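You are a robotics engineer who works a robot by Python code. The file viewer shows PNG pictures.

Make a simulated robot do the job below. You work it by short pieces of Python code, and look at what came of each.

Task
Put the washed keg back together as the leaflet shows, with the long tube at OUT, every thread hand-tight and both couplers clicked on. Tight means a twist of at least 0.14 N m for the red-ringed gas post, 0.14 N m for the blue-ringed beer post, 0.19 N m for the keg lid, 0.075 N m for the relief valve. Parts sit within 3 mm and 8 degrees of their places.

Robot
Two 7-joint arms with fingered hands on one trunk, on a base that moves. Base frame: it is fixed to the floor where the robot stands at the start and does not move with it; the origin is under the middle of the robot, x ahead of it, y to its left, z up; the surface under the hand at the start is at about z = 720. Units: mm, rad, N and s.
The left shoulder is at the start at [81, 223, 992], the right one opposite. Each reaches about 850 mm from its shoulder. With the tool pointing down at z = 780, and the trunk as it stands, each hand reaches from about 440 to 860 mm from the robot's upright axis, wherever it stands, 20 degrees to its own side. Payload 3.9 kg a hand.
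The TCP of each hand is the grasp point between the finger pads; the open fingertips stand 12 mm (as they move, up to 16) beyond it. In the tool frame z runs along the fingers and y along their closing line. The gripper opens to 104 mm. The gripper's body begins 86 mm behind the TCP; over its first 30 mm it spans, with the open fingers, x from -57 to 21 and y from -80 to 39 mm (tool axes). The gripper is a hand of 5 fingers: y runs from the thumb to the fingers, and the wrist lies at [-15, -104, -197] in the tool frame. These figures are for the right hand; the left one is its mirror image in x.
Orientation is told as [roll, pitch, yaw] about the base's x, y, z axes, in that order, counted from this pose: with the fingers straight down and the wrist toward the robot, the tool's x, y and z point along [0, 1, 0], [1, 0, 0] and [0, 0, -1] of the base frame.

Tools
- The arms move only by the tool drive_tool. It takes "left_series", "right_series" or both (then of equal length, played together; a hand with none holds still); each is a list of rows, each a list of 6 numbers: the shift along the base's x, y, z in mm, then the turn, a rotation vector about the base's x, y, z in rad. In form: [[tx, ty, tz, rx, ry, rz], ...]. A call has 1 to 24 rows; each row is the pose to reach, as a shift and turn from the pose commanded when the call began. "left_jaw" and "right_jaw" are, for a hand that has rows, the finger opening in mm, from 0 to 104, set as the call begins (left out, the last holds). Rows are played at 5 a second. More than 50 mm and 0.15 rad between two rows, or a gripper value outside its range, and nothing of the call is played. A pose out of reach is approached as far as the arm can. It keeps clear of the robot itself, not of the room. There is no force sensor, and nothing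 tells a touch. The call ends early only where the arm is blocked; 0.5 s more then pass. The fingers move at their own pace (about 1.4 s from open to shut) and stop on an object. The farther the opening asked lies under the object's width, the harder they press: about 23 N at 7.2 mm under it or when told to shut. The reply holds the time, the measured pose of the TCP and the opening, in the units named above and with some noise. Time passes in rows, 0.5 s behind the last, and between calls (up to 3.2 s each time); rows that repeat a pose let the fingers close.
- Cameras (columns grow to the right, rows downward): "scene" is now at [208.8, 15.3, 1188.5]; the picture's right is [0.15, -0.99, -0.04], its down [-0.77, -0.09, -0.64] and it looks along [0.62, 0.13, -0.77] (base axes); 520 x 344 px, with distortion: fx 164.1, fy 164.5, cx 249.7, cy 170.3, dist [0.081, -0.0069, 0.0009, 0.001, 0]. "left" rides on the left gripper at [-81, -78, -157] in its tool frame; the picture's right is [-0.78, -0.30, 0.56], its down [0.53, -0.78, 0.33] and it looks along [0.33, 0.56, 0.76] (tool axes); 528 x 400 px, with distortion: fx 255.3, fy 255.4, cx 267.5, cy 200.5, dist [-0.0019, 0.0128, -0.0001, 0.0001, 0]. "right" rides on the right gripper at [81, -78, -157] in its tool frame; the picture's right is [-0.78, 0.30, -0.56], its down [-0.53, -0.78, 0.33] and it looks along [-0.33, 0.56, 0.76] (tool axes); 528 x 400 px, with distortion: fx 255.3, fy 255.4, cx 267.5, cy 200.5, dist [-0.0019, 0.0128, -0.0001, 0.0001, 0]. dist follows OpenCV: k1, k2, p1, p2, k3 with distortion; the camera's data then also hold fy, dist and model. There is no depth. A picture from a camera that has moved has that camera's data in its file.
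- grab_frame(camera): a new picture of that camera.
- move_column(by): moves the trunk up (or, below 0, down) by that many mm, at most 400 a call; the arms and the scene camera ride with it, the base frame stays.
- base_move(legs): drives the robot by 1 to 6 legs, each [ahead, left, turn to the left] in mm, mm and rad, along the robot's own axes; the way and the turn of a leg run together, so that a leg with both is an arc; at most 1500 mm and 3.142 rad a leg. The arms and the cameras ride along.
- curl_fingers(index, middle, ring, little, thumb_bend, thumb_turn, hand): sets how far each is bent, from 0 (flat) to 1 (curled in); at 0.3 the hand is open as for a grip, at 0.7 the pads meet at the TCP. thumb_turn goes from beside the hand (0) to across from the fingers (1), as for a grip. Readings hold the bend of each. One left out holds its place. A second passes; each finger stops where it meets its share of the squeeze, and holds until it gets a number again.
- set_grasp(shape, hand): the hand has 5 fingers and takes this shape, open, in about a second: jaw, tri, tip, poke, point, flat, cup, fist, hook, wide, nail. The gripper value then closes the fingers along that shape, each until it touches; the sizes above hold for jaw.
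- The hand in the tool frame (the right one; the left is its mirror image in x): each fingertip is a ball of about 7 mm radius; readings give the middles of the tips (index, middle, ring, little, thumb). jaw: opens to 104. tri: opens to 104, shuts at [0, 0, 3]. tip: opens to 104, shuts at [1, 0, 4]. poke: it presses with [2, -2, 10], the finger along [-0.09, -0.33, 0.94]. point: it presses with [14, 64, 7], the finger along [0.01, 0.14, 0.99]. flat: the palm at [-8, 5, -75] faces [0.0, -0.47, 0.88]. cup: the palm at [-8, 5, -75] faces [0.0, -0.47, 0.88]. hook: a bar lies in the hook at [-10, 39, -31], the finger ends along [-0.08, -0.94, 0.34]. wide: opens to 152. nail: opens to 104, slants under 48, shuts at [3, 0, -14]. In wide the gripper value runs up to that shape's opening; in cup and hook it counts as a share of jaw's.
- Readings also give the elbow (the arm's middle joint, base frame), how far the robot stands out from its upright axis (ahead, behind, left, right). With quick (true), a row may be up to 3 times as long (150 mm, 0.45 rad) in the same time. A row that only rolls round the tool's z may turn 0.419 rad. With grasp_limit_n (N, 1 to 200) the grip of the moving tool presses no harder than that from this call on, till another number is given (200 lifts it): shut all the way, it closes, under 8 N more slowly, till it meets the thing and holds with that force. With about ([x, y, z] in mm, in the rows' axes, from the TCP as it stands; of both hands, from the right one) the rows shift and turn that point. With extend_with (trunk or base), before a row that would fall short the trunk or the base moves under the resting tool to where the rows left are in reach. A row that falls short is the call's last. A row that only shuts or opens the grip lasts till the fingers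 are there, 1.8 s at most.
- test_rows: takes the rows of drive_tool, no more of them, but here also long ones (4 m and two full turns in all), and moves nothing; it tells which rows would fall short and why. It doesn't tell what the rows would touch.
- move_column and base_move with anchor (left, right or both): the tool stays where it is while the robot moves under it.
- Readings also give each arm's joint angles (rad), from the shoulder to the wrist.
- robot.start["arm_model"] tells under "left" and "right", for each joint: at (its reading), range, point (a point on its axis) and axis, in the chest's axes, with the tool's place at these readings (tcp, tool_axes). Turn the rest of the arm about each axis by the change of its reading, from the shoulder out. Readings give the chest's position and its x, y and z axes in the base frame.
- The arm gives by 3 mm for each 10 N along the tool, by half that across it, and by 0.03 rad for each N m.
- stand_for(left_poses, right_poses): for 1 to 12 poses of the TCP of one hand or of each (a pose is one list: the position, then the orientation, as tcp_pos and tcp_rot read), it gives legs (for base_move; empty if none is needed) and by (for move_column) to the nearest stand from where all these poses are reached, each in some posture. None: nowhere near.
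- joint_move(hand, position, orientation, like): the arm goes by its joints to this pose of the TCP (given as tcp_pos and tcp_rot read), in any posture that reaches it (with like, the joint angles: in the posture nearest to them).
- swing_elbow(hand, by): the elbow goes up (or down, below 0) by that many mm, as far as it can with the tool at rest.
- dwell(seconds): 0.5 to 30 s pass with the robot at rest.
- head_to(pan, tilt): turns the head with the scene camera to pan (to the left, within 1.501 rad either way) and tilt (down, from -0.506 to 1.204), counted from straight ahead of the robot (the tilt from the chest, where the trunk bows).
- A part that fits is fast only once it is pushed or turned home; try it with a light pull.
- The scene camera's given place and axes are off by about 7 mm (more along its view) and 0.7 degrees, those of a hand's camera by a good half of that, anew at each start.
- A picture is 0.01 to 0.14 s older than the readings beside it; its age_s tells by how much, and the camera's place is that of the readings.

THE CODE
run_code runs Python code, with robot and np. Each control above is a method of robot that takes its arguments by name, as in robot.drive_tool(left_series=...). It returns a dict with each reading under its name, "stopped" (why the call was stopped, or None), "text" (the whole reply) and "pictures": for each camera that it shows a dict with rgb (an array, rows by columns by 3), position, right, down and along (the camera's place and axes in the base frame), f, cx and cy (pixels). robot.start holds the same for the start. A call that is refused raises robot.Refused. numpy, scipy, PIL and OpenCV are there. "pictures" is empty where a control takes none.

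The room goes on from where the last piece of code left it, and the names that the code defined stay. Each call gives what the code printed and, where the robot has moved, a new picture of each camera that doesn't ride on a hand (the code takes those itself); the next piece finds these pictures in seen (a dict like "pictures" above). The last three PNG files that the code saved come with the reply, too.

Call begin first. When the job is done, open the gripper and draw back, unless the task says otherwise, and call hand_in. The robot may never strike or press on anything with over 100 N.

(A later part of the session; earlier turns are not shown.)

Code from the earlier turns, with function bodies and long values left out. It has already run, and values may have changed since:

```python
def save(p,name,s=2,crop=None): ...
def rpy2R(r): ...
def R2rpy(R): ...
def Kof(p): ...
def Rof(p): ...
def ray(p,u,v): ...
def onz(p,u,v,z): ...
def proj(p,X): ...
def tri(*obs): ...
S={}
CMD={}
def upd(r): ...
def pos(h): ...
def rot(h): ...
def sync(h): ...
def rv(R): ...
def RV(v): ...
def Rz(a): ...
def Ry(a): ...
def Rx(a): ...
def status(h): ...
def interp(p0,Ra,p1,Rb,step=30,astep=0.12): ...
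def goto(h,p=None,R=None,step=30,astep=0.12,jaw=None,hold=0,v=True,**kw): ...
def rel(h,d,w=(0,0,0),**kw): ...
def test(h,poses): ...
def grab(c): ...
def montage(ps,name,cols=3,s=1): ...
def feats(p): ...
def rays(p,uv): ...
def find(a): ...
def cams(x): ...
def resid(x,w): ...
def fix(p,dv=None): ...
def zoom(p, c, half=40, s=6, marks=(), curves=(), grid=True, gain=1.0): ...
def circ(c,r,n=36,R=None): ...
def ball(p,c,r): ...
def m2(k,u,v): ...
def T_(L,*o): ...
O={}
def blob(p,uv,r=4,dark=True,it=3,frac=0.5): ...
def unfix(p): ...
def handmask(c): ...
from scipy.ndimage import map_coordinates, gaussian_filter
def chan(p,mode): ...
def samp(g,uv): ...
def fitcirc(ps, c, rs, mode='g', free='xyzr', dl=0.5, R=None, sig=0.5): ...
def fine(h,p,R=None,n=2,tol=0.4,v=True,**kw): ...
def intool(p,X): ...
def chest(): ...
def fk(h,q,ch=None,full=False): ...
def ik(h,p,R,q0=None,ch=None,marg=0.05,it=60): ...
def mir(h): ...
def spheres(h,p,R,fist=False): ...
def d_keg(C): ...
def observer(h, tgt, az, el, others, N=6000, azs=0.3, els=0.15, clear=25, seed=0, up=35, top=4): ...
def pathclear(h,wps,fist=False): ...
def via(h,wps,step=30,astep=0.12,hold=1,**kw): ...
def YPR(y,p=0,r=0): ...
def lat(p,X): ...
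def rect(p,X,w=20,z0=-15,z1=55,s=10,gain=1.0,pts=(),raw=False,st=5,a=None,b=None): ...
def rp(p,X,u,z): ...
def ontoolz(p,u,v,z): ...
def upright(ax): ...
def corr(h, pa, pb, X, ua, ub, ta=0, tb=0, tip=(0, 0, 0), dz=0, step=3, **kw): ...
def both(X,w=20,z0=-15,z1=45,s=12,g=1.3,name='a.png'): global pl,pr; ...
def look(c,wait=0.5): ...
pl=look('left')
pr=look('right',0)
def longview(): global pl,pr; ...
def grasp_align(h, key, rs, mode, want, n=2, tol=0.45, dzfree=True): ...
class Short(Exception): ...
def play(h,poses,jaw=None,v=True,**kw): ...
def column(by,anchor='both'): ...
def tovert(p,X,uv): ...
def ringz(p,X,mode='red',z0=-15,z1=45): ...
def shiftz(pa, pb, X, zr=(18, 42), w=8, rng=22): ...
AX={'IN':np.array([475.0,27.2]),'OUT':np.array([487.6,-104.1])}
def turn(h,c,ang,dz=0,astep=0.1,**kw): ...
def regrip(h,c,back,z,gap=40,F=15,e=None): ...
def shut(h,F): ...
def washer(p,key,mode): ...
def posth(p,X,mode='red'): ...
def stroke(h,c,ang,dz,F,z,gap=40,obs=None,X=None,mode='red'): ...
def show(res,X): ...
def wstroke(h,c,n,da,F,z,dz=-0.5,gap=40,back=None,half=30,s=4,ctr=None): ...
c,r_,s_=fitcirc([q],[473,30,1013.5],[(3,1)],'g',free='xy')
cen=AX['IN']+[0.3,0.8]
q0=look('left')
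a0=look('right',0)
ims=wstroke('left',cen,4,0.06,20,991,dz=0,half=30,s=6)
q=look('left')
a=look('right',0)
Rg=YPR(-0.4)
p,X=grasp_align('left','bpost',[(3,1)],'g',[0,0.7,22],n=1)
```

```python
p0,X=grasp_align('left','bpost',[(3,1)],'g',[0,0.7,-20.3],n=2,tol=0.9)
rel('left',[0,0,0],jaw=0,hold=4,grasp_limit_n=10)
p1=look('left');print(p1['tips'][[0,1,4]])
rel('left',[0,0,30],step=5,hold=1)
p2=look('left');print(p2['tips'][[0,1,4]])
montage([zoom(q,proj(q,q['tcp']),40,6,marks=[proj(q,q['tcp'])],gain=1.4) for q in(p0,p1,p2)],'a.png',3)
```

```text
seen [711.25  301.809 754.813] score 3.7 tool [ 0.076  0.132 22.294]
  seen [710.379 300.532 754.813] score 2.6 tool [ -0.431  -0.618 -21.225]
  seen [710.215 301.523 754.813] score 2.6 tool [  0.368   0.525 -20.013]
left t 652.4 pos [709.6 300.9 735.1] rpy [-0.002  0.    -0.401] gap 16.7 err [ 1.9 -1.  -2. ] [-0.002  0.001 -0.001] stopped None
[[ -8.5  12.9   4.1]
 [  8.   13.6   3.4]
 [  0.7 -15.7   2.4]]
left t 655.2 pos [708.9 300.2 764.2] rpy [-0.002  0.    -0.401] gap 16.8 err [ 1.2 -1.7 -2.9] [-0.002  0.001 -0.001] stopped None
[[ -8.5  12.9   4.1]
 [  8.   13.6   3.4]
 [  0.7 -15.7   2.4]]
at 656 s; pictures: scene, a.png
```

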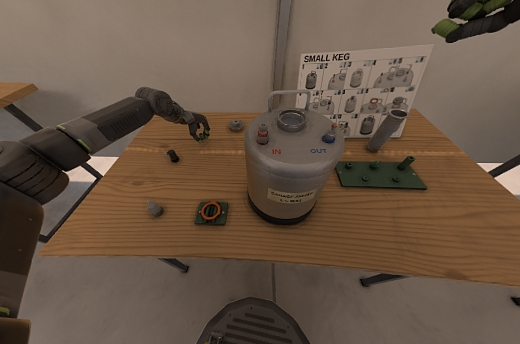

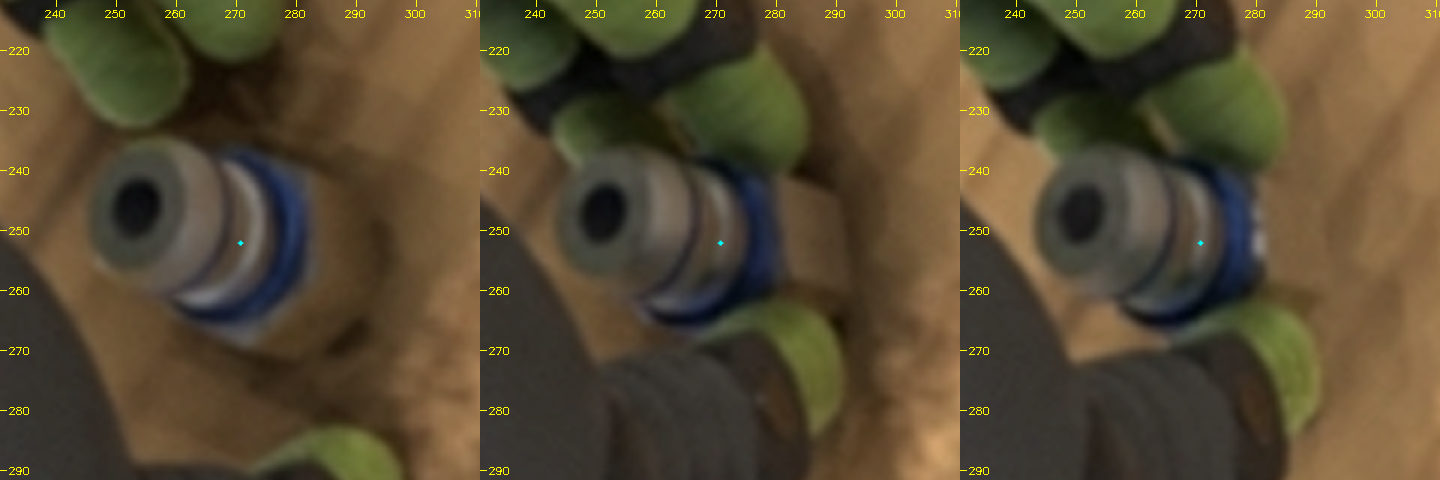

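```python
via('left',[([660,290,900],Rg),([540,200,1080],YPR(-0.5))],step=25)
column(180)
X=np.array([*AX['OUT'],990.])+[-1,2,0]
T0=X+[0,0,5]
test('left',[(T0+[0,0,80],YPR(-0.5))]+[(T0,YPR(y)) for y in np.arange(-0.5,0.7,0.2)])
test('left',[(T0+[0,0,80],YPR(-0.5))]+[(T0,YPR(y)) for y in np.arange(-0.5,-3,-0.2)])
OBSR_OUT=(X+[135,-100,-15],YPR(1.1,-0.69,0.04))
w=[([620,-260,1020],YPR(1.1,-0.65,0)),OBSR_OUT]
test('right',w);pathclear('right',w,True)
```

```text
left t 659.8 pos [ 539.1  201.1 1077.8] rpy [ 0.009  0.002 -0.497] gap 15.9 err [-0.9  1.1 -2.2] [ 0.009 -0.003  0.003] stopped None
column None [-306.0, 86.0] [ 539.1  199.6 1076.9] [ 600.6 -232.5 1098.1]
every row is in reach
left fingertips at the last pose, as now bent (base frame): [[503.0, -103.0, 992.0], [495.0, -88.0, 993.0], [471.0, -81.0, 1061.0], [464.0, -72.0, 1066.0], [473.0, -112.0, 993.0]]
left hand would fall short: row 13, 14 (row 13: joint 2 at its end (1 is at the shoulder); short by 2.0 mm and 0.105 rad; no clear posture reaches the last pose from here; it does with the base 100.0 mm ahead and 0.0 to the left; it does with the tool turned by [0.122, -0.506, 0.0] rad about the base axes; with extend_with the robot looks for a place from which the rows are in reach)
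left fingertips at the last pose, as now bent (base frame): [[472.0, -96.0, 992.0], [475.0, -113.0, 993.0], [497.0, -125.0, 1061.0], [502.0, -136.0, 1066.0], [503.0, -96.0, 993.0]]
every row is in reach
right fingertips at the last pose, as now bent (base frame): [[601.0, -235.0, 1017.0], [615.0, -243.0, 1015.0], [626.0, -256.0, 1018.0], [636.0, -263.0, 1020.0], [606.0, -191.0, 1003.0]]
clear keg 69 other 364
at 663 s; pictures: scene
```

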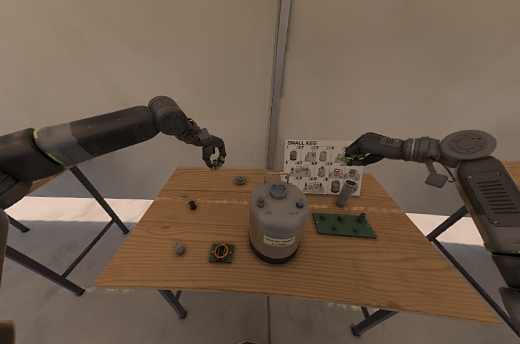

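```python
via('right',w)
Rg=YPR(-0.4)
w=[(O['IN']+[0,0,100],Rg),(X+[0,0,100],Rg),(X+[0,0,50],Rg)]
if pathclear('left',w)>10: via('left',w,step=20)
both(X,25,-25,75,8)
print(lat(pl,X),lat(pr,X))
pathclear('left',[(T0,YPR(y)) for y in np.arange(-0.4,-2.3,-0.3)]);pathclear('left',[(T0,YPR(y)) for y in (-0.4,-0.1)])
```

```text
right t 664.8 pos [ 624.3 -200.8  975.6] rpy [ 0.034 -0.686  1.104] gap 0.0 err [2.7 1.3 0.6] [-0.006 -0.002  0.   ] stopped None
clear keg 36 other 108
left t 669.7 pos [ 489.2 -102.5 1039.8] rpy [-0.008  0.    -0.402] gap 14.1 err [ 2.6 -0.4 -0.2] [-0.007  0.003 -0.002] stopped None
[ 0.405 -0.914  0.   ] [1.    0.013 0.   ]
clear keg -9 other 86
clear keg -9 other 99
at 670 s; pictures: scene, a.png
```

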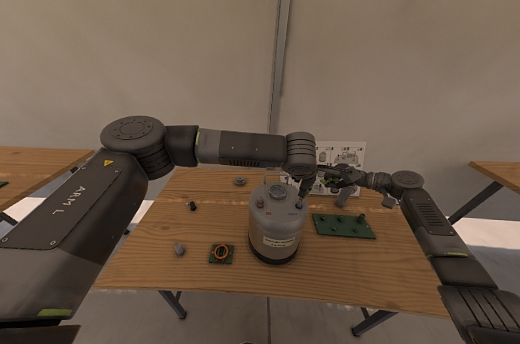

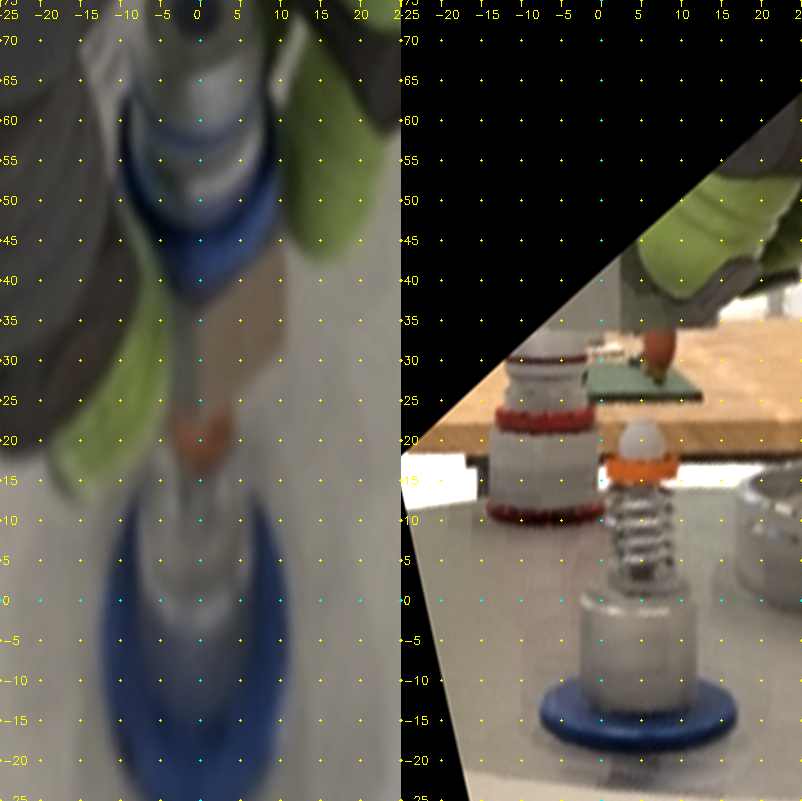

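```python
AX['OUT']=np.array([491.3,-99.5]);X=np.array([*AX['OUT'],990.])
C=pr['position'];Rr=RV(0.16*lat(pr,X));p0,Rc=CMD['right']
w=[(C+Rr@(p0-C)+[0,-8,0],Rr@Rc)];pathclear('right',w,True);via('right',w);OBSR_OUT=w[0]
via('left',[(CMD['left'][0]+[2.5,2,-3],Rg)])
both(X,25,-25,75,8)
```

```text
clear keg 71 other 104
right t 672.0 pos [ 623.8 -199.8  995.1] rpy [ 0.134 -0.831  1.034] gap 0.0 err [2.1 1.  2.1] [-0.004 -0.007 -0.002] stopped None
left t 672.4 pos [ 490.  -100.7 1036.6] rpy [-0.01   0.    -0.402] gap 14.7 err [ 0.9 -0.6 -0.4] [-0.009  0.004 -0.002] stopped None
at 673 s; pictures: scene, a.png
```

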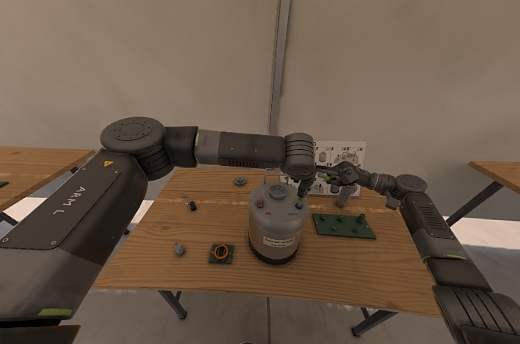

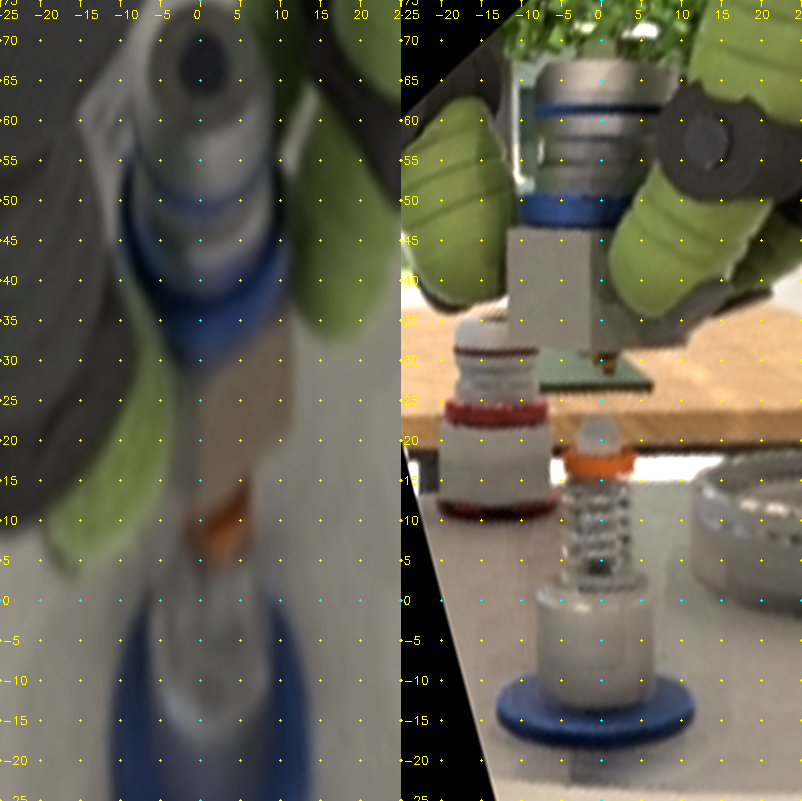

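```python
Bt=np.array([0,0,14.])
corr('left',pl,pr,X,-0.8,0.2,0,0.015,Bt,dz=-27.5,step=3)
both(X,20,-25,45,11)
```

```text
shift [-0.215 -0.973] turn [ 0.007 -0.015  0.   ]
left t 675.6 pos [ 489.5 -101.6 1008.5] rpy [ 0.01  -0.007 -0.401] gap 14.7 err [ 0.8 -0.4 -1. ] [-0.     0.005 -0.001] stopped None
at 676 s; pictures: scene, a.png
```

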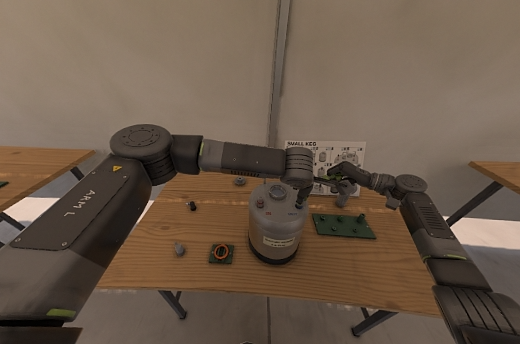

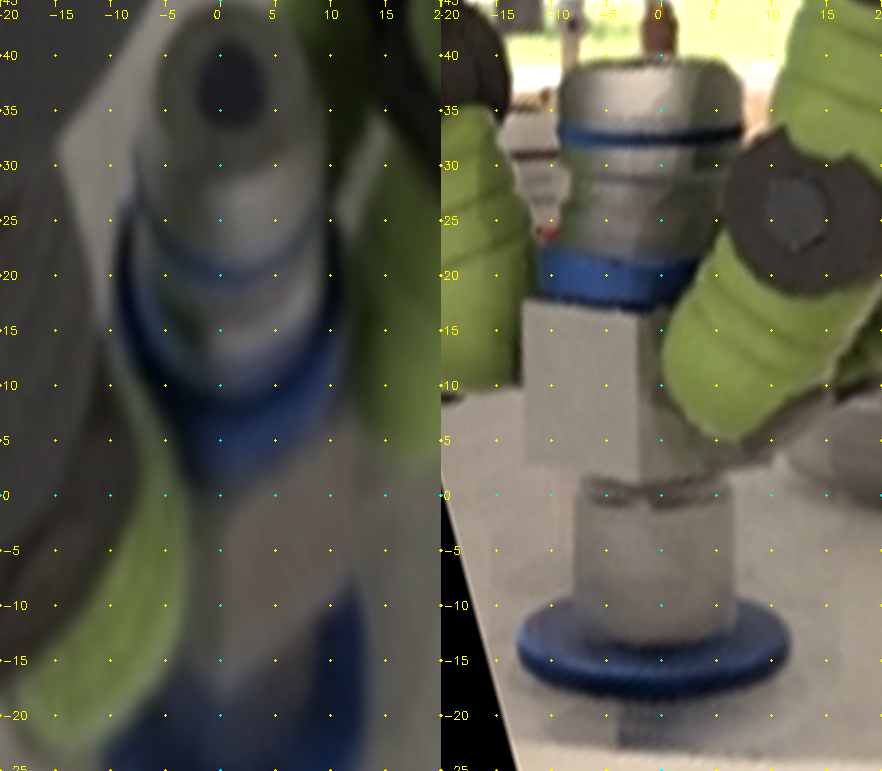

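```python
ref=pr;z_ref=CMD['left'][0][2];ims=[]
corr('left',pl,pr,X,-0.1,-0.5,dz=0,v=False)
for i in range(6):
    rel('left',[0,0,-2.3],step=1.2,hold=1,v=False);a=look('right');q=look('left',0)
    sh=shiftz(ref,a,X,(26,39),5)
    print('cmd dz',CMD['left'][0][2]-z_ref,'hand',q['tcp'],'post',np.round(sh,2),S['left_finger_gap']);ims.append(rect(a,X,18,-20,42,8,1.2))
    if sh[1]-(CMD['left'][0][2]-z_ref)>2.0: break
montage(ims,'a.png',6)
```

```text
shift [0.502 0.122] turn [-0.  0.  0.]
cmd dz -2.2999999999999545 hand [ 488.658 -100.31  1006.621] post [-0.5  -2.88  0.99] 14.6
cmd dz -4.599999999999909 hand [ 488.689  -99.964 1005.555] post [-0.12 -2.88  0.97] 14.8
cmd dz -6.899999999999864 hand [ 489.658 -100.201 1003.253] post [ 0.38 -2.88  0.95] 16.8
at 681 s; pictures: scene, a.png
```

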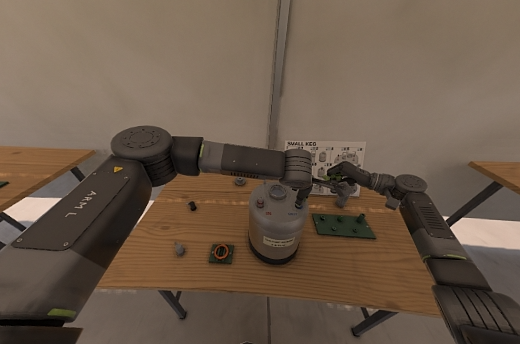

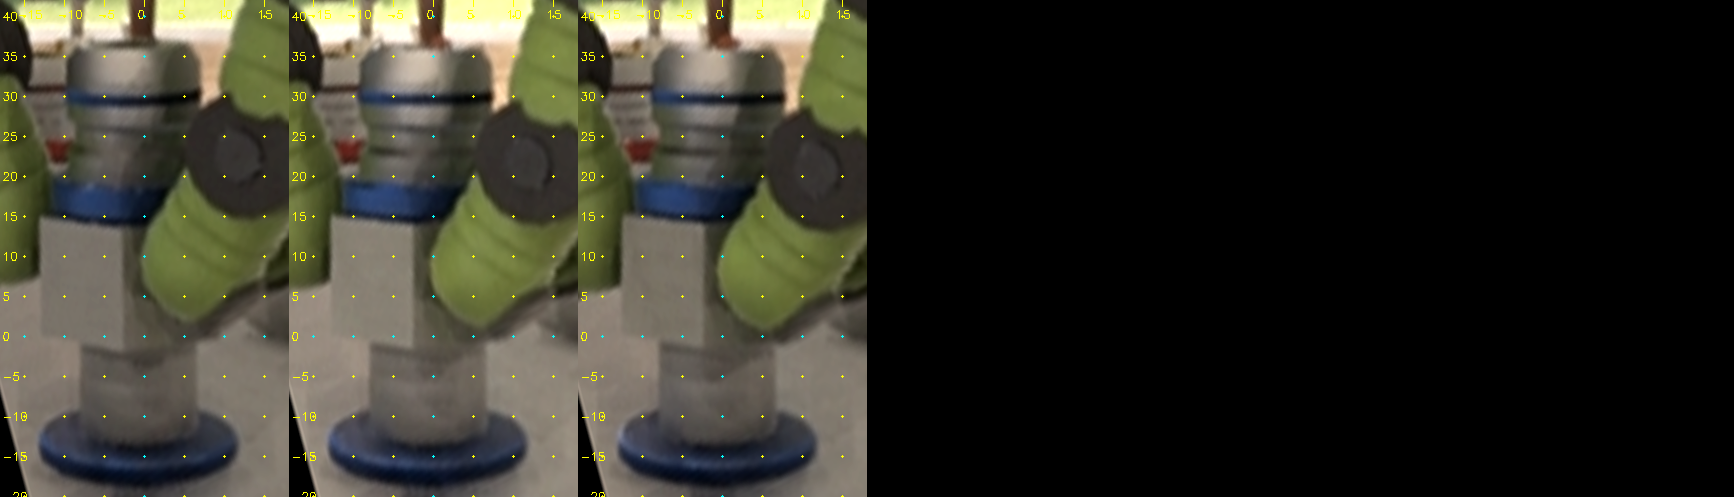

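```python
rel('left',[0.3,0,3.5],hold=0,v=False);rel('left',[0.8,0,0],hold=1)
both(X,20,-25,45,11);print(np.round(shiftz(ref,pr,X,(26,39),5),2),pl['tcp'])
```

```text
left t 682.3 pos [ 490.5  -99.6 1007.1] rpy [ 0.008 -0.007 -0.401] gap 16.6 err [0.2 1.4 1. ] [-0.002  0.006 -0.001] stopped None
[ 1.12 -0.5   0.95] [ 489.996  -98.959 1008.036]
at 683 s; pictures: scene, a.png
```

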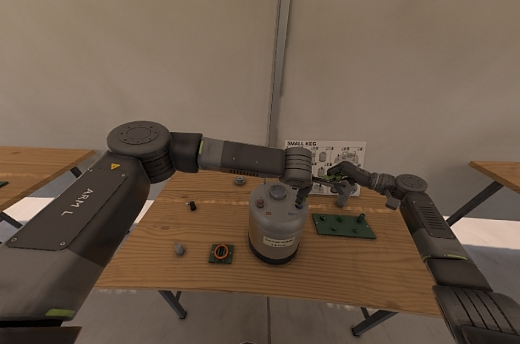

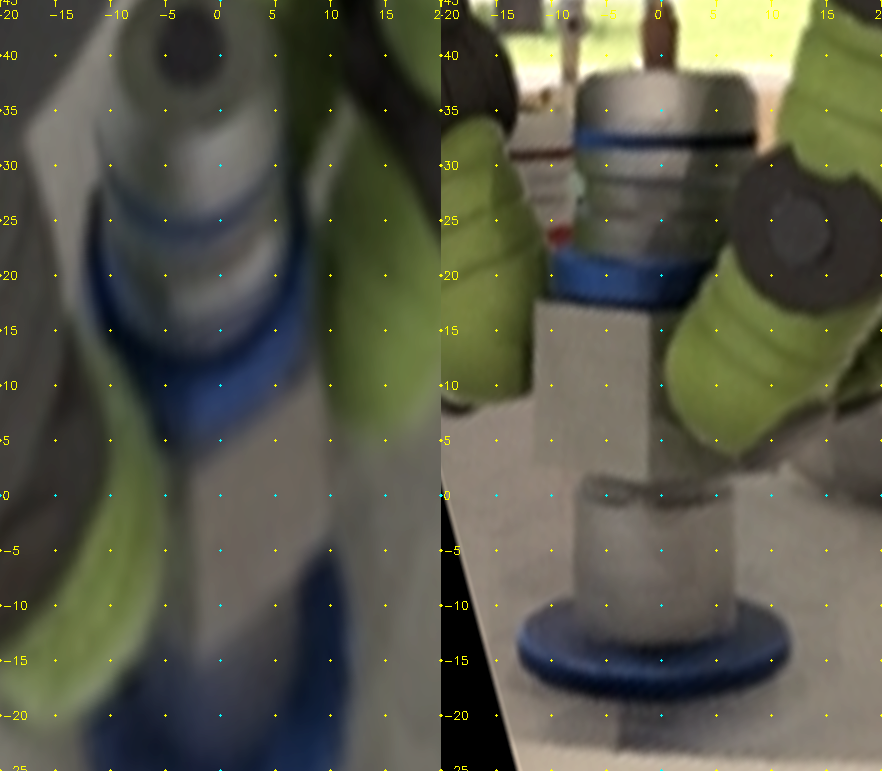

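```python
corr('left',pl,pr,X,-1.1,0.2,-0.03,0.02,Bt,dz=-0.5,v=False)
both(X,20,-25,45,11,name='b.png')
ims=[]
for i in range(6):
    rel('left',[0,0,-2.3],step=1.2,hold=1,v=False);a=look('right');q=look('left',0)
    sh=shiftz(ref,a,X,(26,39),5)
    print('cmd dz',CMD['left'][0][2]-z_ref,'hand',q['tcp'],'post',np.round(sh,2),S['left_finger_gap']);ims.append(rect(a,X,18,-20,42,7,1.2))
    if sh[1]-(CMD['left'][0][2]-z_ref)>3.5: break
montage(ims+[rect(q,X,18,-25,37,7,1.4)],'a.png',7)
```

```text
shift [-0.219 -1.295] turn [ 0.042 -0.021  0.   ]
cmd dz -6.223461623969456 hand [ 489.229 -104.026 1003.146] post [-0.62 -3.5   0.98] 16.6
cmd dz -8.52346162396941 hand [ 489.719 -103.662 1001.355] post [ 0.25 -6.62  0.98] 16.5
cmd dz -10.823461623969365 hand [ 488.054 -102.975  999.798] post [ 0.12 -9.5   0.98] 16.4
cmd dz -13.12346162396932 hand [ 489.26  -101.861  997.822] post [  0.12 -10.38   0.97] 16.1
cmd dz -15.423461623969274 hand [ 489.664 -102.225  997.2  ] post [  0.   -10.25   0.97] 16.2
at 691 s; pictures: scene, b.png, a.png
```

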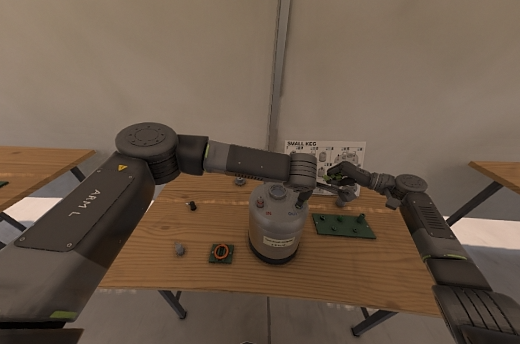

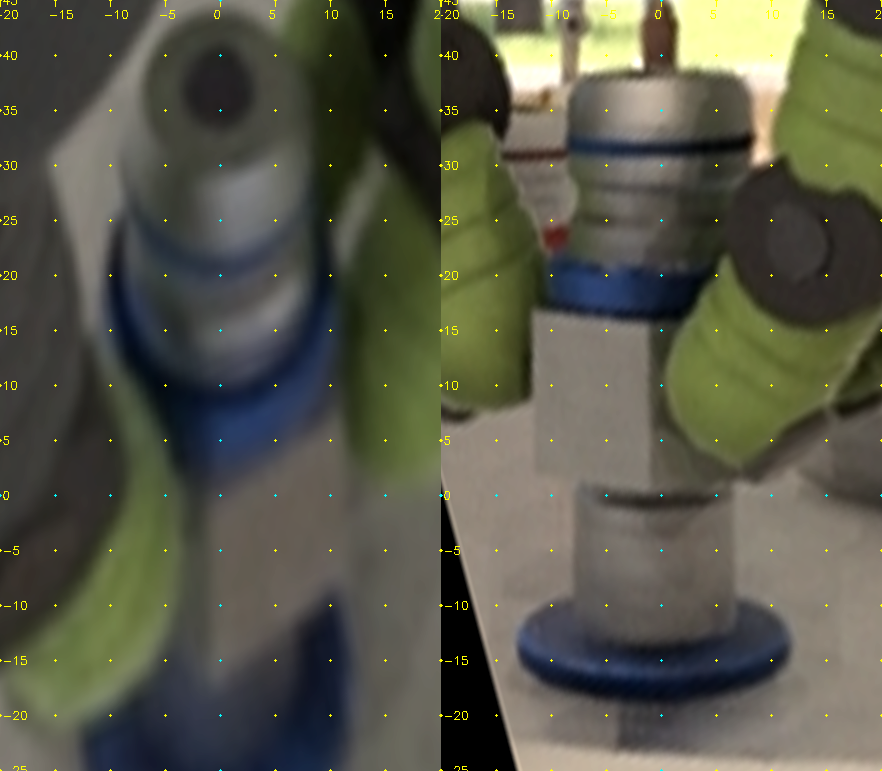

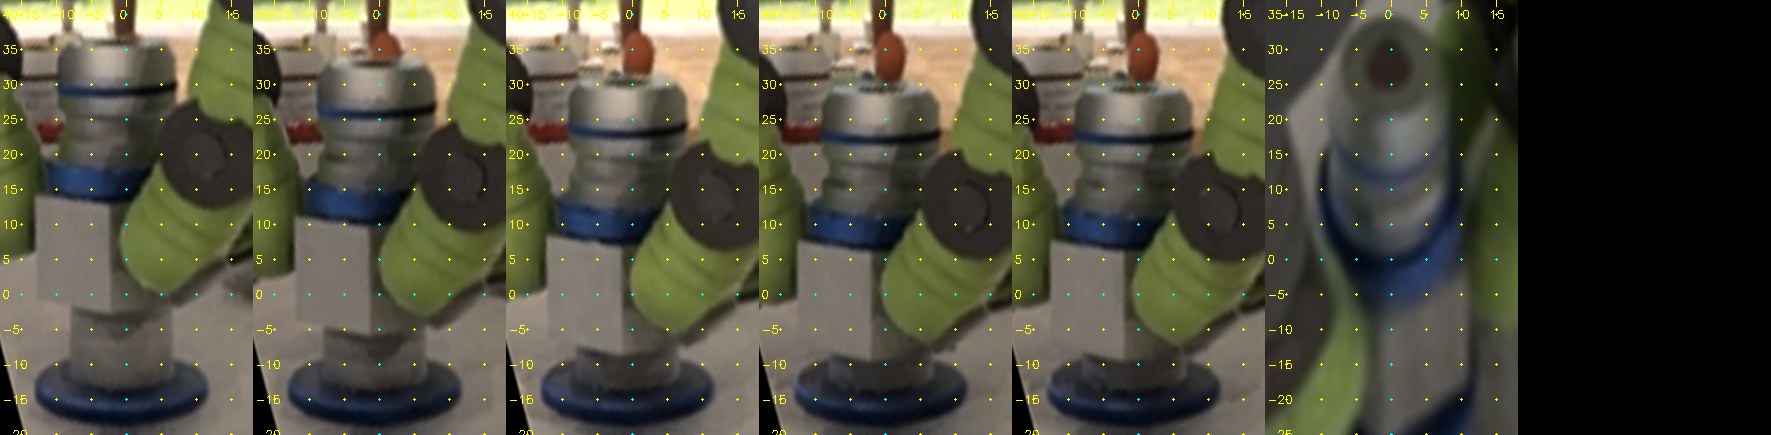

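```python
AX['OUT']=np.array([490.8,-99.9]);X=np.array([*AX['OUT'],990.])
e=intool(q,[*AX['OUT'],993]);cen=(CMD['left'][0]+CMD['left'][1]@e)[:2];print(e,cen,CMD['left'][0])
rel('left',[0,0,0.8],v=False)
turn('left',cen,-1.8,-0.4,v=False);q1=look('left')
regrip('left',cen,2.094,994)
yaw=R2rpy(CMD['left'][1])[2];Rn=YPR(yaw)
goto('left',np.r_[cen,994]-Rn@[0.3,0.7,0],Rn,hold=1)
q2=look('left');a=look('right',0);print(intool(q2,X),posth(a,X,'blue'))
montage([zoom(q,(270,250),36,6,gain=1.5),zoom(q1,(270,250),36,6,gain=1.5),rect(q2,X,18,-25,35,7,1.3),rect(a,X,18,-25,35,7,1.2)],'a.png',4)
```

```text
[2.354 0.069 4.335] [ 490.901 -100.577] [ 489.768 -102.925  994.075]
left t 702.3 pos [ 490.5 -100.2  994.2] rpy [-0.004 -0.001 -0.11 ] gap 40.6 err [0.3 0.6 0.2] [-0.004 -0.001 -0.003] stopped None
[-0.18   1.878  3.632] (np.float64(21.8), np.float64(-23.2), np.float64(45.0))
at 703 s; pictures: scene, a.png
```

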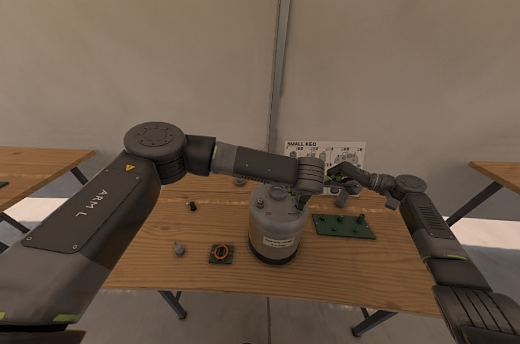

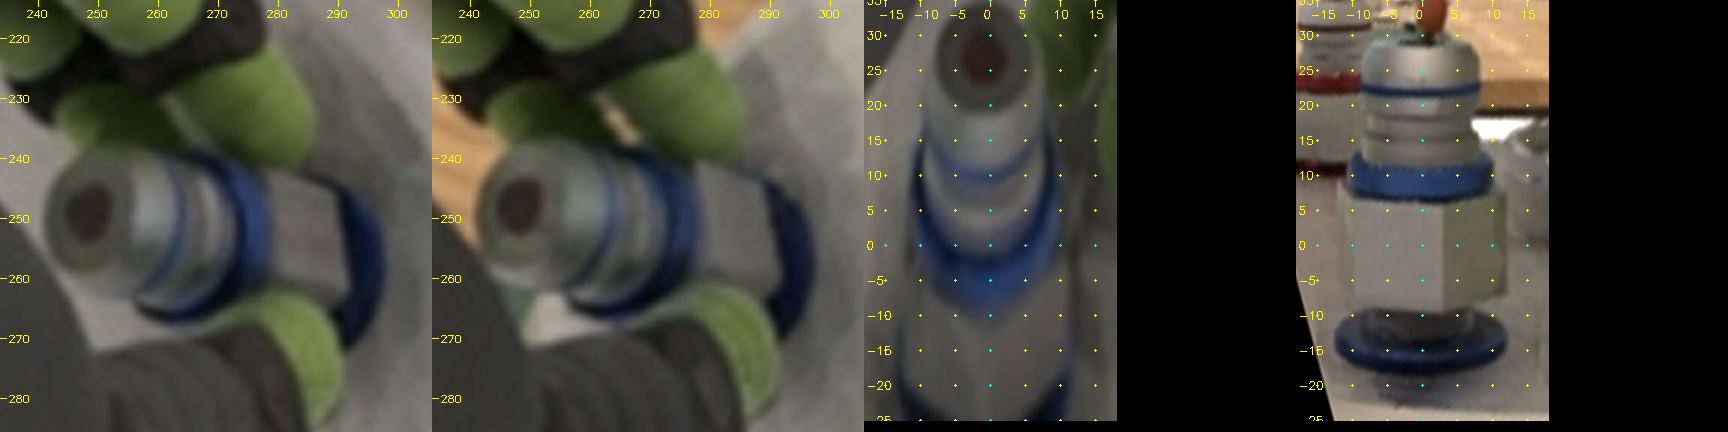

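```python
def posth(p,X,mode='red'):
    im,us,zs=rect(p,X,3,-26,30,10,raw=True);c=gaussian_filter(chan({'rgb':im},mode).mean(1),2)
    m=(zs>13)&(zs<26);k=np.argmax(np.where(m,c-gaussian_filter(c,15),-1e9));g=gaussian_filter(im.mean((1,2)),2);g=np.gradient(g);m2_=(zs<-16)&(zs>-21);k2=np.argmax(np.where(m2_,g,-1e9))
    return float(round(zs[k],1)),float(round(zs[k2],1)),float(round(zs[k]-zs[k2],2))
print(posth(a,X,'blue'))
cen=cen+[0.2,0.3];rel('left',[0.3,0.3,0],v=False)
res=[]
for z in(993.5,993.5,993,992.5): res.append(stroke('left',cen,2.094,-0.5,15,z,obs='right',X=X,mode='blue'))
show(res,X);print(S['left_elbow'],S['left_joint angles'])
```

```text
(21.8, -18.7, 40.5)
gaps [ 13.5  14.4 -16.7] [ 13.2  13.8 -15.8] z 993.6 992.4 yaw -0.11 -2.206 (21.3, -18.7, 40.0)
gaps [ 13.3  14.6 -16.3] [ 13.3  14.5 -16.1] z 993.3 992.2 yaw -0.111 -2.2 (20.7, -18.8, 39.5)
gaps [ 14.4  13.7 -17.1] [ 13.5  14.1 -17.1] z 994.3 993.2 yaw -0.107 -2.202 (20.4, -18.7, 39.1)
gaps [ 13.7  13.8 -17.2] [ 11.6  14.4 -15.5] z 993.0 992.4 yaw -0.113 -2.206 (19.8, -18.8, 38.6)
[328.5, 210.5, 1294.7] [1.962, 0.009, -1.972, 1.588, 1.246, -1.117, 1.621]
at 760 s; pictures: scene, a.png
```

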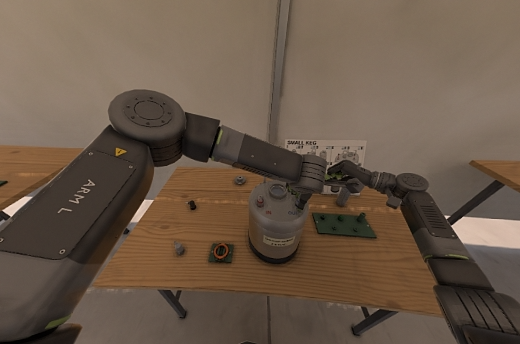

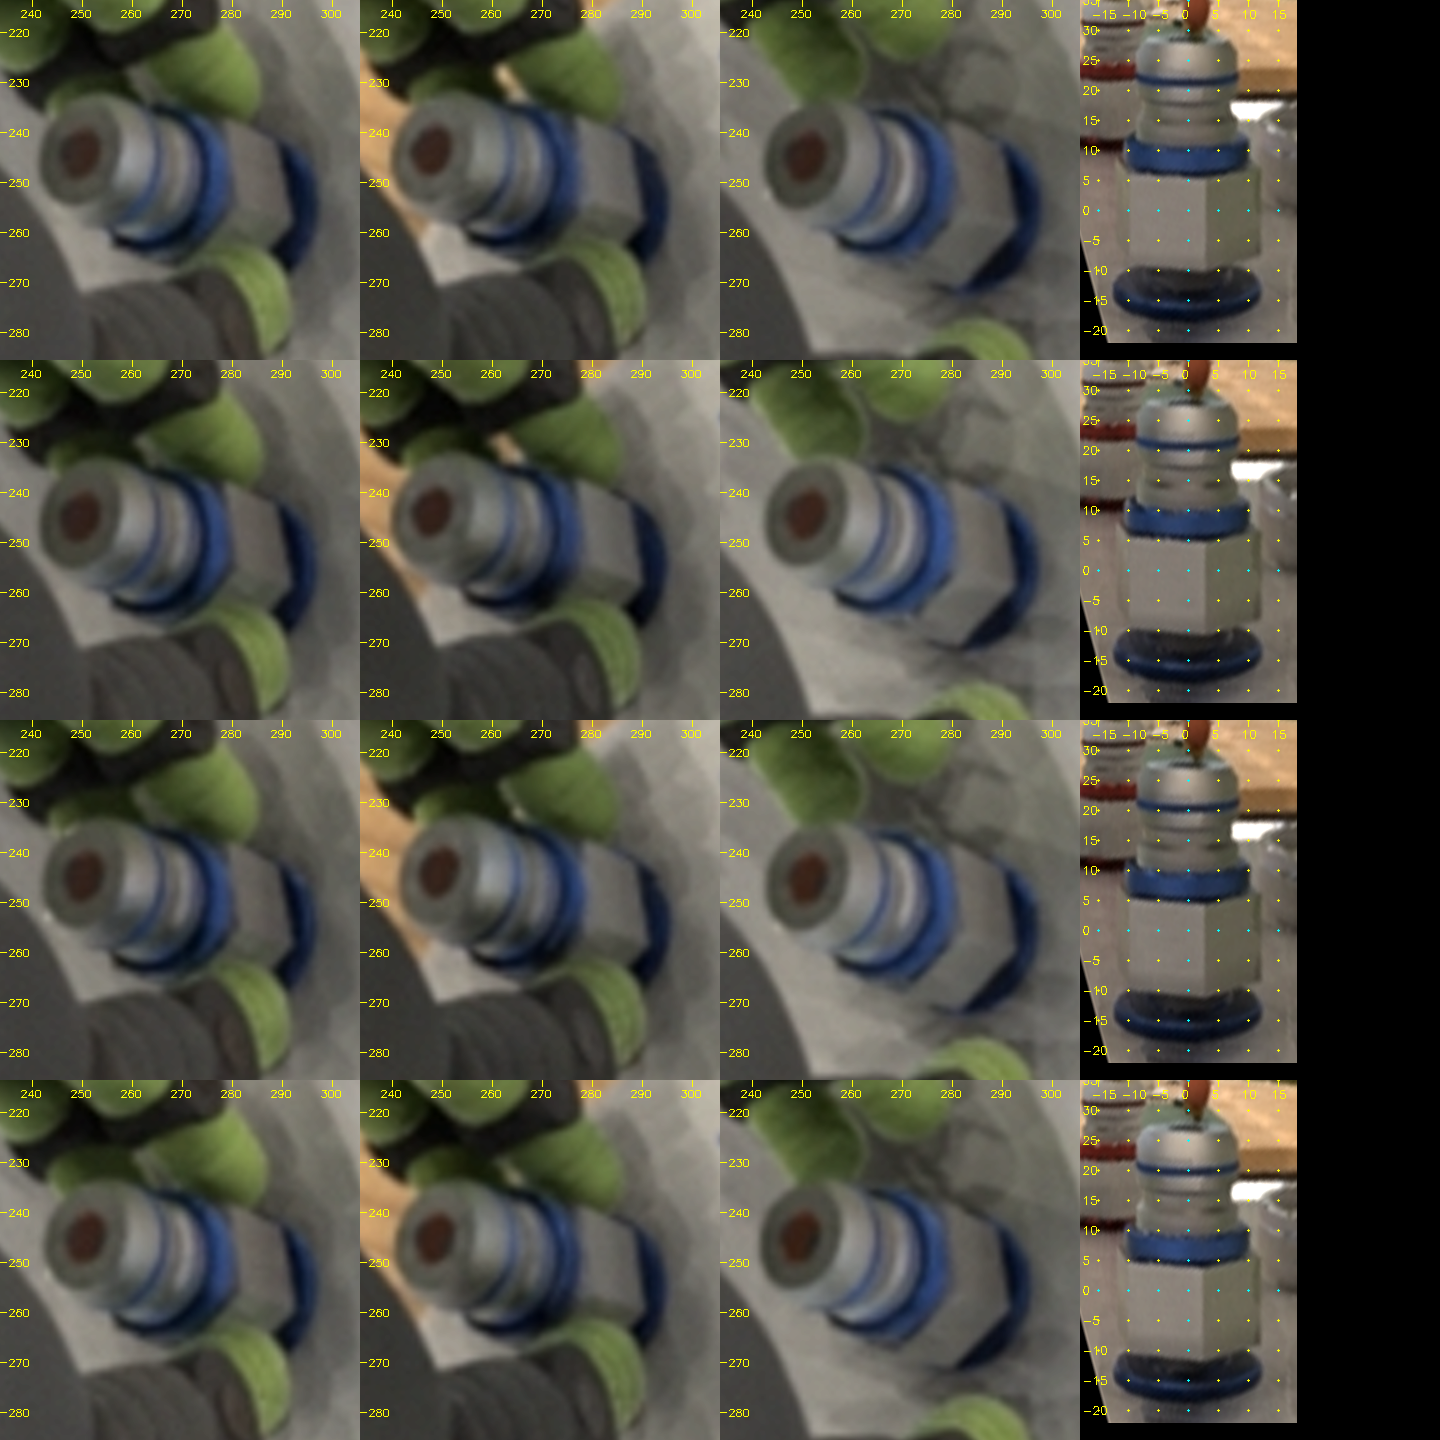

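```python
r=upd(robot.swing_elbow(hand='left',by=-120));print(r['stopped'],S['left_elbow']);status('left')
q=look('left');print(intool(q,X))
res=[]
for z in(992,991.5,991,991,991): res.append(stroke('left',cen,2.094,-0.5,15,z,obs='right',X=X,mode='blue'))
show(res[-2:],X);print(S['left_elbow'],S['left_joint angles'])
```

```text
None [347.0, 227.7, 1183.7]
left t 761.1 pos [ 491.9 -102.   993.3] rpy [-0.002 -0.002 -0.11 ] gap 40.5 err [ 1.4 -1.5  0.8] [-0.002 -0.002 -0.003] stopped None
[1.029 1.439 2.184]
gaps [ 12.8  15.  -15.8] [ 12.2  13.8 -16.9] z 992.0 992.1 yaw -0.111 -2.2 (19.3, -18.8, 38.1)
gaps [ 13.3  13.4 -16.2] [ 12.6  13.8 -16. ] z 992.3 990.9 yaw -0.107 -2.202 (18.8, -18.8, 37.6)
gaps [ 12.7  13.3 -17.8] [ 12.1  12.3 -16.6] z 991.4 991.6 yaw -0.111 -2.208 (18.3, -18.8, 37.1)
gaps [ 13.4  13.6 -16.6] [ 13.4  13.6 -15.8] z 989.9 989.1 yaw -0.112 -2.203 (17.9, -18.6, 36.5)
gaps [ 13.7  12.6 -17.2] [ 13.4  13.8 -15.4] z 991.2 990.2 yaw -0.11 -2.206 (17.4, -18.7, 36.1)
[323.2, 202.3, 1304.9] [1.995, -0.007, -2.016, 1.593, 1.265, -1.077, 1.644]
at 834 s; pictures: scene, a.png
```

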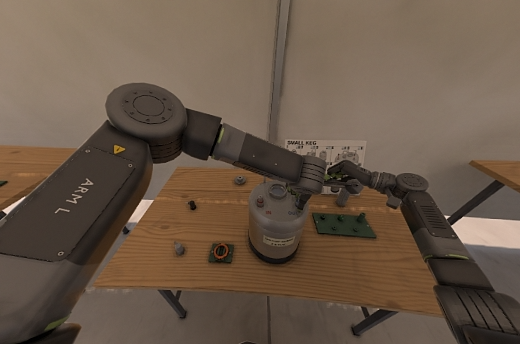

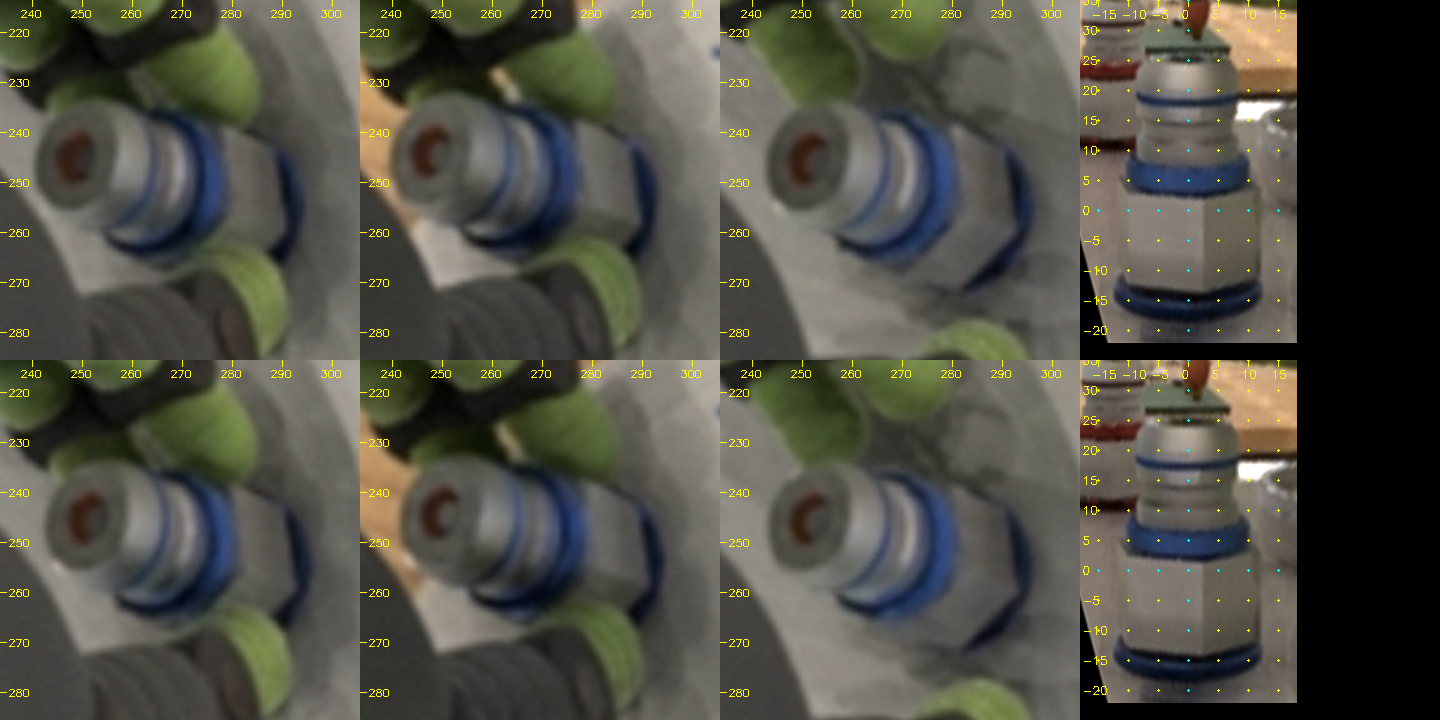

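```python
def astroke(h,c,tot,da,F,z,extra=3,thr=2.8,gap=40,half=30,s=4,dz=-0.5,ctr=(270,250)):
    shut(h,F);qs=[look(h)];n=int(round(tot/da));hit=None;k=0
    for i in range(n):
        turn(h,c,-da,dz/n,astep=0.09,v=False);q=look(h,0);qs.append(q);k+=1
        dx=q['tips'][4,0]-qs[0]['tips'][4,0]
        print('  yaw %.2f lag %5.1f'%(R2rpy(q['R'])[2],1e3*rv(q['R']@CMD[h][1].T)[2]),'tips',q['tips'][[0,1,4],:2].ravel(),'pos',(q['tcp']-CMD[h][0]).round(1))
        if hit is None and abs(dx)>thr: hit=i
        if hit is not None and i-hit>=extra: break
    regrip(h,c,k*da,z,gap);qs.append(look(h))
    return [zoom(q,ctr,half,s,gain=1.5,grid=False) for q in qs],hit
r=upd(robot.swing_elbow(hand='left',by=-120))
ims=[]
for k in range(3):
    im,hit=astroke('left',cen,2.094,0.349 if k==0 else 0.1745,16,991);a=look('right',0);print(hit,posth(a,X,'blue'))
    if hit is not None: break
montage(im,'a.png',7);montage([rect(a,X,18,-22,35,10,1.2)],'b.png',1)
```

```text
yaw -0.46 lag  -2.1 tips [ -8.8  12.6   8.8  14.1  -0.8 -16.5] pos [-0.7 -0.2  0.4]
  yaw -0.80 lag   0.9 tips [ -9.2  13.1   8.8  14.1  -0.5 -15.7] pos [-0.9 -0.2  0.2]
  yaw -1.16 lag  -4.8 tips [ -8.8  12.8   8.8  14.1  -0.5 -15.7] pos [-1.4 -0.2  0.8]
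  yaw -1.50 lag  -0.7 tips [ -8.8  12.8  10.4  14.8  -0.4 -16.2] pos [-1.4 -0.8  0. ]
  yaw -1.85 lag  -1.9 tips [ -7.9  12.8  10.4  14.8  -0.4 -16.2] pos [-1.  0. -0.]
  yaw -2.20 lag   2.7 tips [ -7.9  12.8  10.   13.4  -0.4 -16.2] pos [-0.3 -0.3  0.1]
None (16.9, -18.8, 35.7)
  yaw -0.28 lag   3.1 tips [ -7.7  12.9   8.7  13.1  -0.6 -17.8] pos [-1.  -0.   0.4]
  yaw -0.46 lag  -4.0 tips [ -8.6  12.7   8.7  13.1  -1.3 -16.8] pos [0.5 1.6 0.8]
  yaw -0.63 lag  -1.8 tips [ -8.6  12.7   8.7  13.1  -1.3 -16.8] pos [0.2 0.5 1.4]
  yaw -0.81 lag  -2.0 tips [ -8.6  12.7   8.7  13.1  -1.3 -16.8] pos [0.5 0.3 1.5]
  yaw -0.98 lag  -3.9 tips [ -8.6  12.7   8.7  13.1  -1.3 -16.8] pos [-0.7 -0.9  1.1]
  yaw -1.16 lag  -6.3 tips [ -8.6  12.7   8.7  13.1  -1.3 -16.8] pos [-0.2 -0.1  0.5]
  yaw -1.33 lag  -1.1 tips [-10.6  12.9   8.7  13.1  -1.3 -16.8] pos [-0.6  0.4  0.9]
  yaw -1.50 lag  -1.2 tips [-10.6  12.9   8.7  13.1  -1.3 -16.8] pos [ 0.4 -0.6  0.7]
  yaw -1.68 lag  -3.1 tips [-10.6  12.9   8.7  13.1  -0.7 -15.6] pos [-0.2 -0.2 -0.5]
  yaw -1.85 lag   1.0 tips [-10.4  13.    9.2  14.2  -0.7 -15.6] pos [-0.5  1.6  0.2]
  yaw -2.03 lag  -2.0 tips [ -8.8  12.4   9.2  14.2  -0.4 -16.4] pos [ 0.8 -0.6  1. ]
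  yaw -2.20 lag   0.1 tips [ -9.   13.7   9.2  14.2  -1.2 -16.1] pos [-1.5 -0.2  2. ]
None (16.4, -18.9, 35.3)
  yaw -0.28 lag   3.5 tips [ -9.1  14.1   9.9  12.8  -1.7 -16.7] pos [0.5 1.2 1.3]
  yaw -0.45 lag   3.4 tips [ -9.1  14.1   8.9  12.4   2.5 -16.1] pos [0.4 1.8 1.8]
  yaw -0.63 lag   4.5 tips [ -9.1  14.1   9.9   9.8   1.4 -16.2] pos [0.7 2.2 1.9]
  yaw -0.80 lag   5.1 tips [ -9.1  14.1   9.3  10.4  -1.8 -15.8] pos [2.3 2.6 1.7]
  yaw -0.98 lag   3.7 tips [ -9.1  15.3   9.3  10.4  -1.8 -15.8] pos [3.  1.5 2. ]
1 (16.4, -18.7, 35.1)
at 883 s; pictures: scene, a.png, b.png
```

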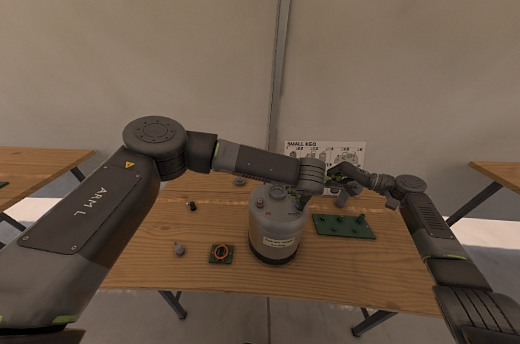

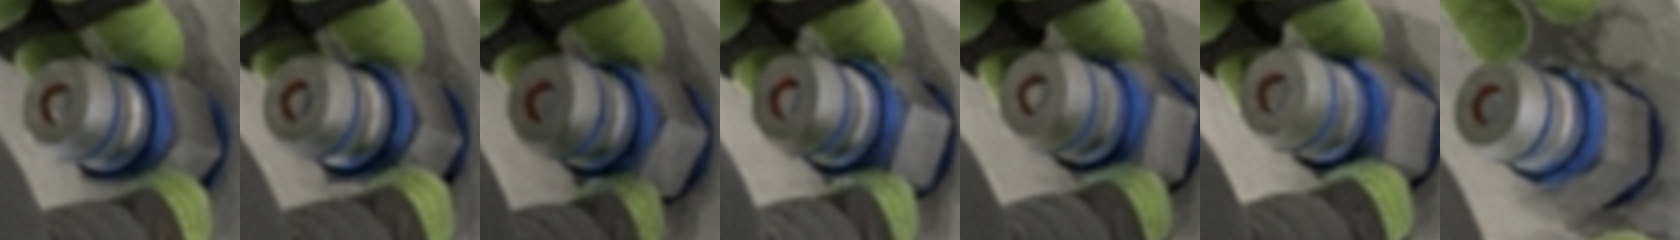

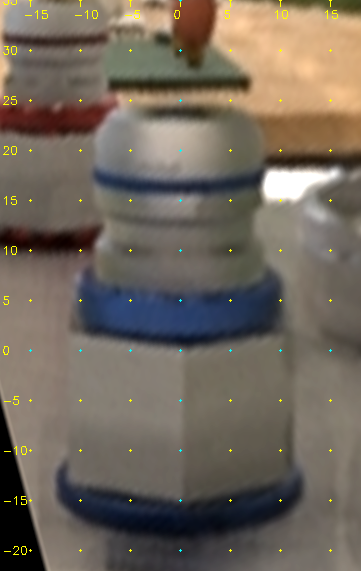

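```python
a0=a
turn('left',cen,-0.2,0,v=False)
im,hit=astroke('left',cen,0.7,0.1,23,991,extra=9,dz=0);a=look('right',0);print(hit,posth(a,X,'blue'))
montage(im,'a.png',5);montage([rect(z,X,18,-22,35,10,1.2) for z in(a0,a)],'b.png',2)
```

```text
yaw -0.40 lag   5.4 tips [ -8.2  13.   10.1  14.1  -1.4 -14.7] pos [-2.   0.3  0. ]
  yaw -0.50 lag   2.6 tips [ -8.2  13.    9.6  12.9  -2.6 -14.3] pos [-0.6  0.2 -0.5]
  yaw -0.60 lag   3.2 tips [ -9.   14.3   9.6  12.9  -1.9 -15.5] pos [-1.   0.4  0.2]
  yaw -0.70 lag   6.3 tips [ -9.   14.3   9.6  12.9  -1.9 -15.5] pos [-0.9  0.7  0.3]
  yaw -0.80 lag   3.1 tips [-9.7 11.7  9.3  9.  12.4  4.8] pos [ 4.2 -0.3  0.2]
  yaw -0.91 lag  -0.2 tips [-9.8 12.6  7.6  6.8  9.1  5. ] pos [ 4.8 -1.3  3.4]
  yaw -1.01 lag  -1.0 tips [-7.9 11.8  8.7  7.  10.4  5.1] pos [ 1.8 -2.   3.4]
4 (16.2, -19.0, 35.2)
at 897 s; pictures: scene, a.png, b.png
```

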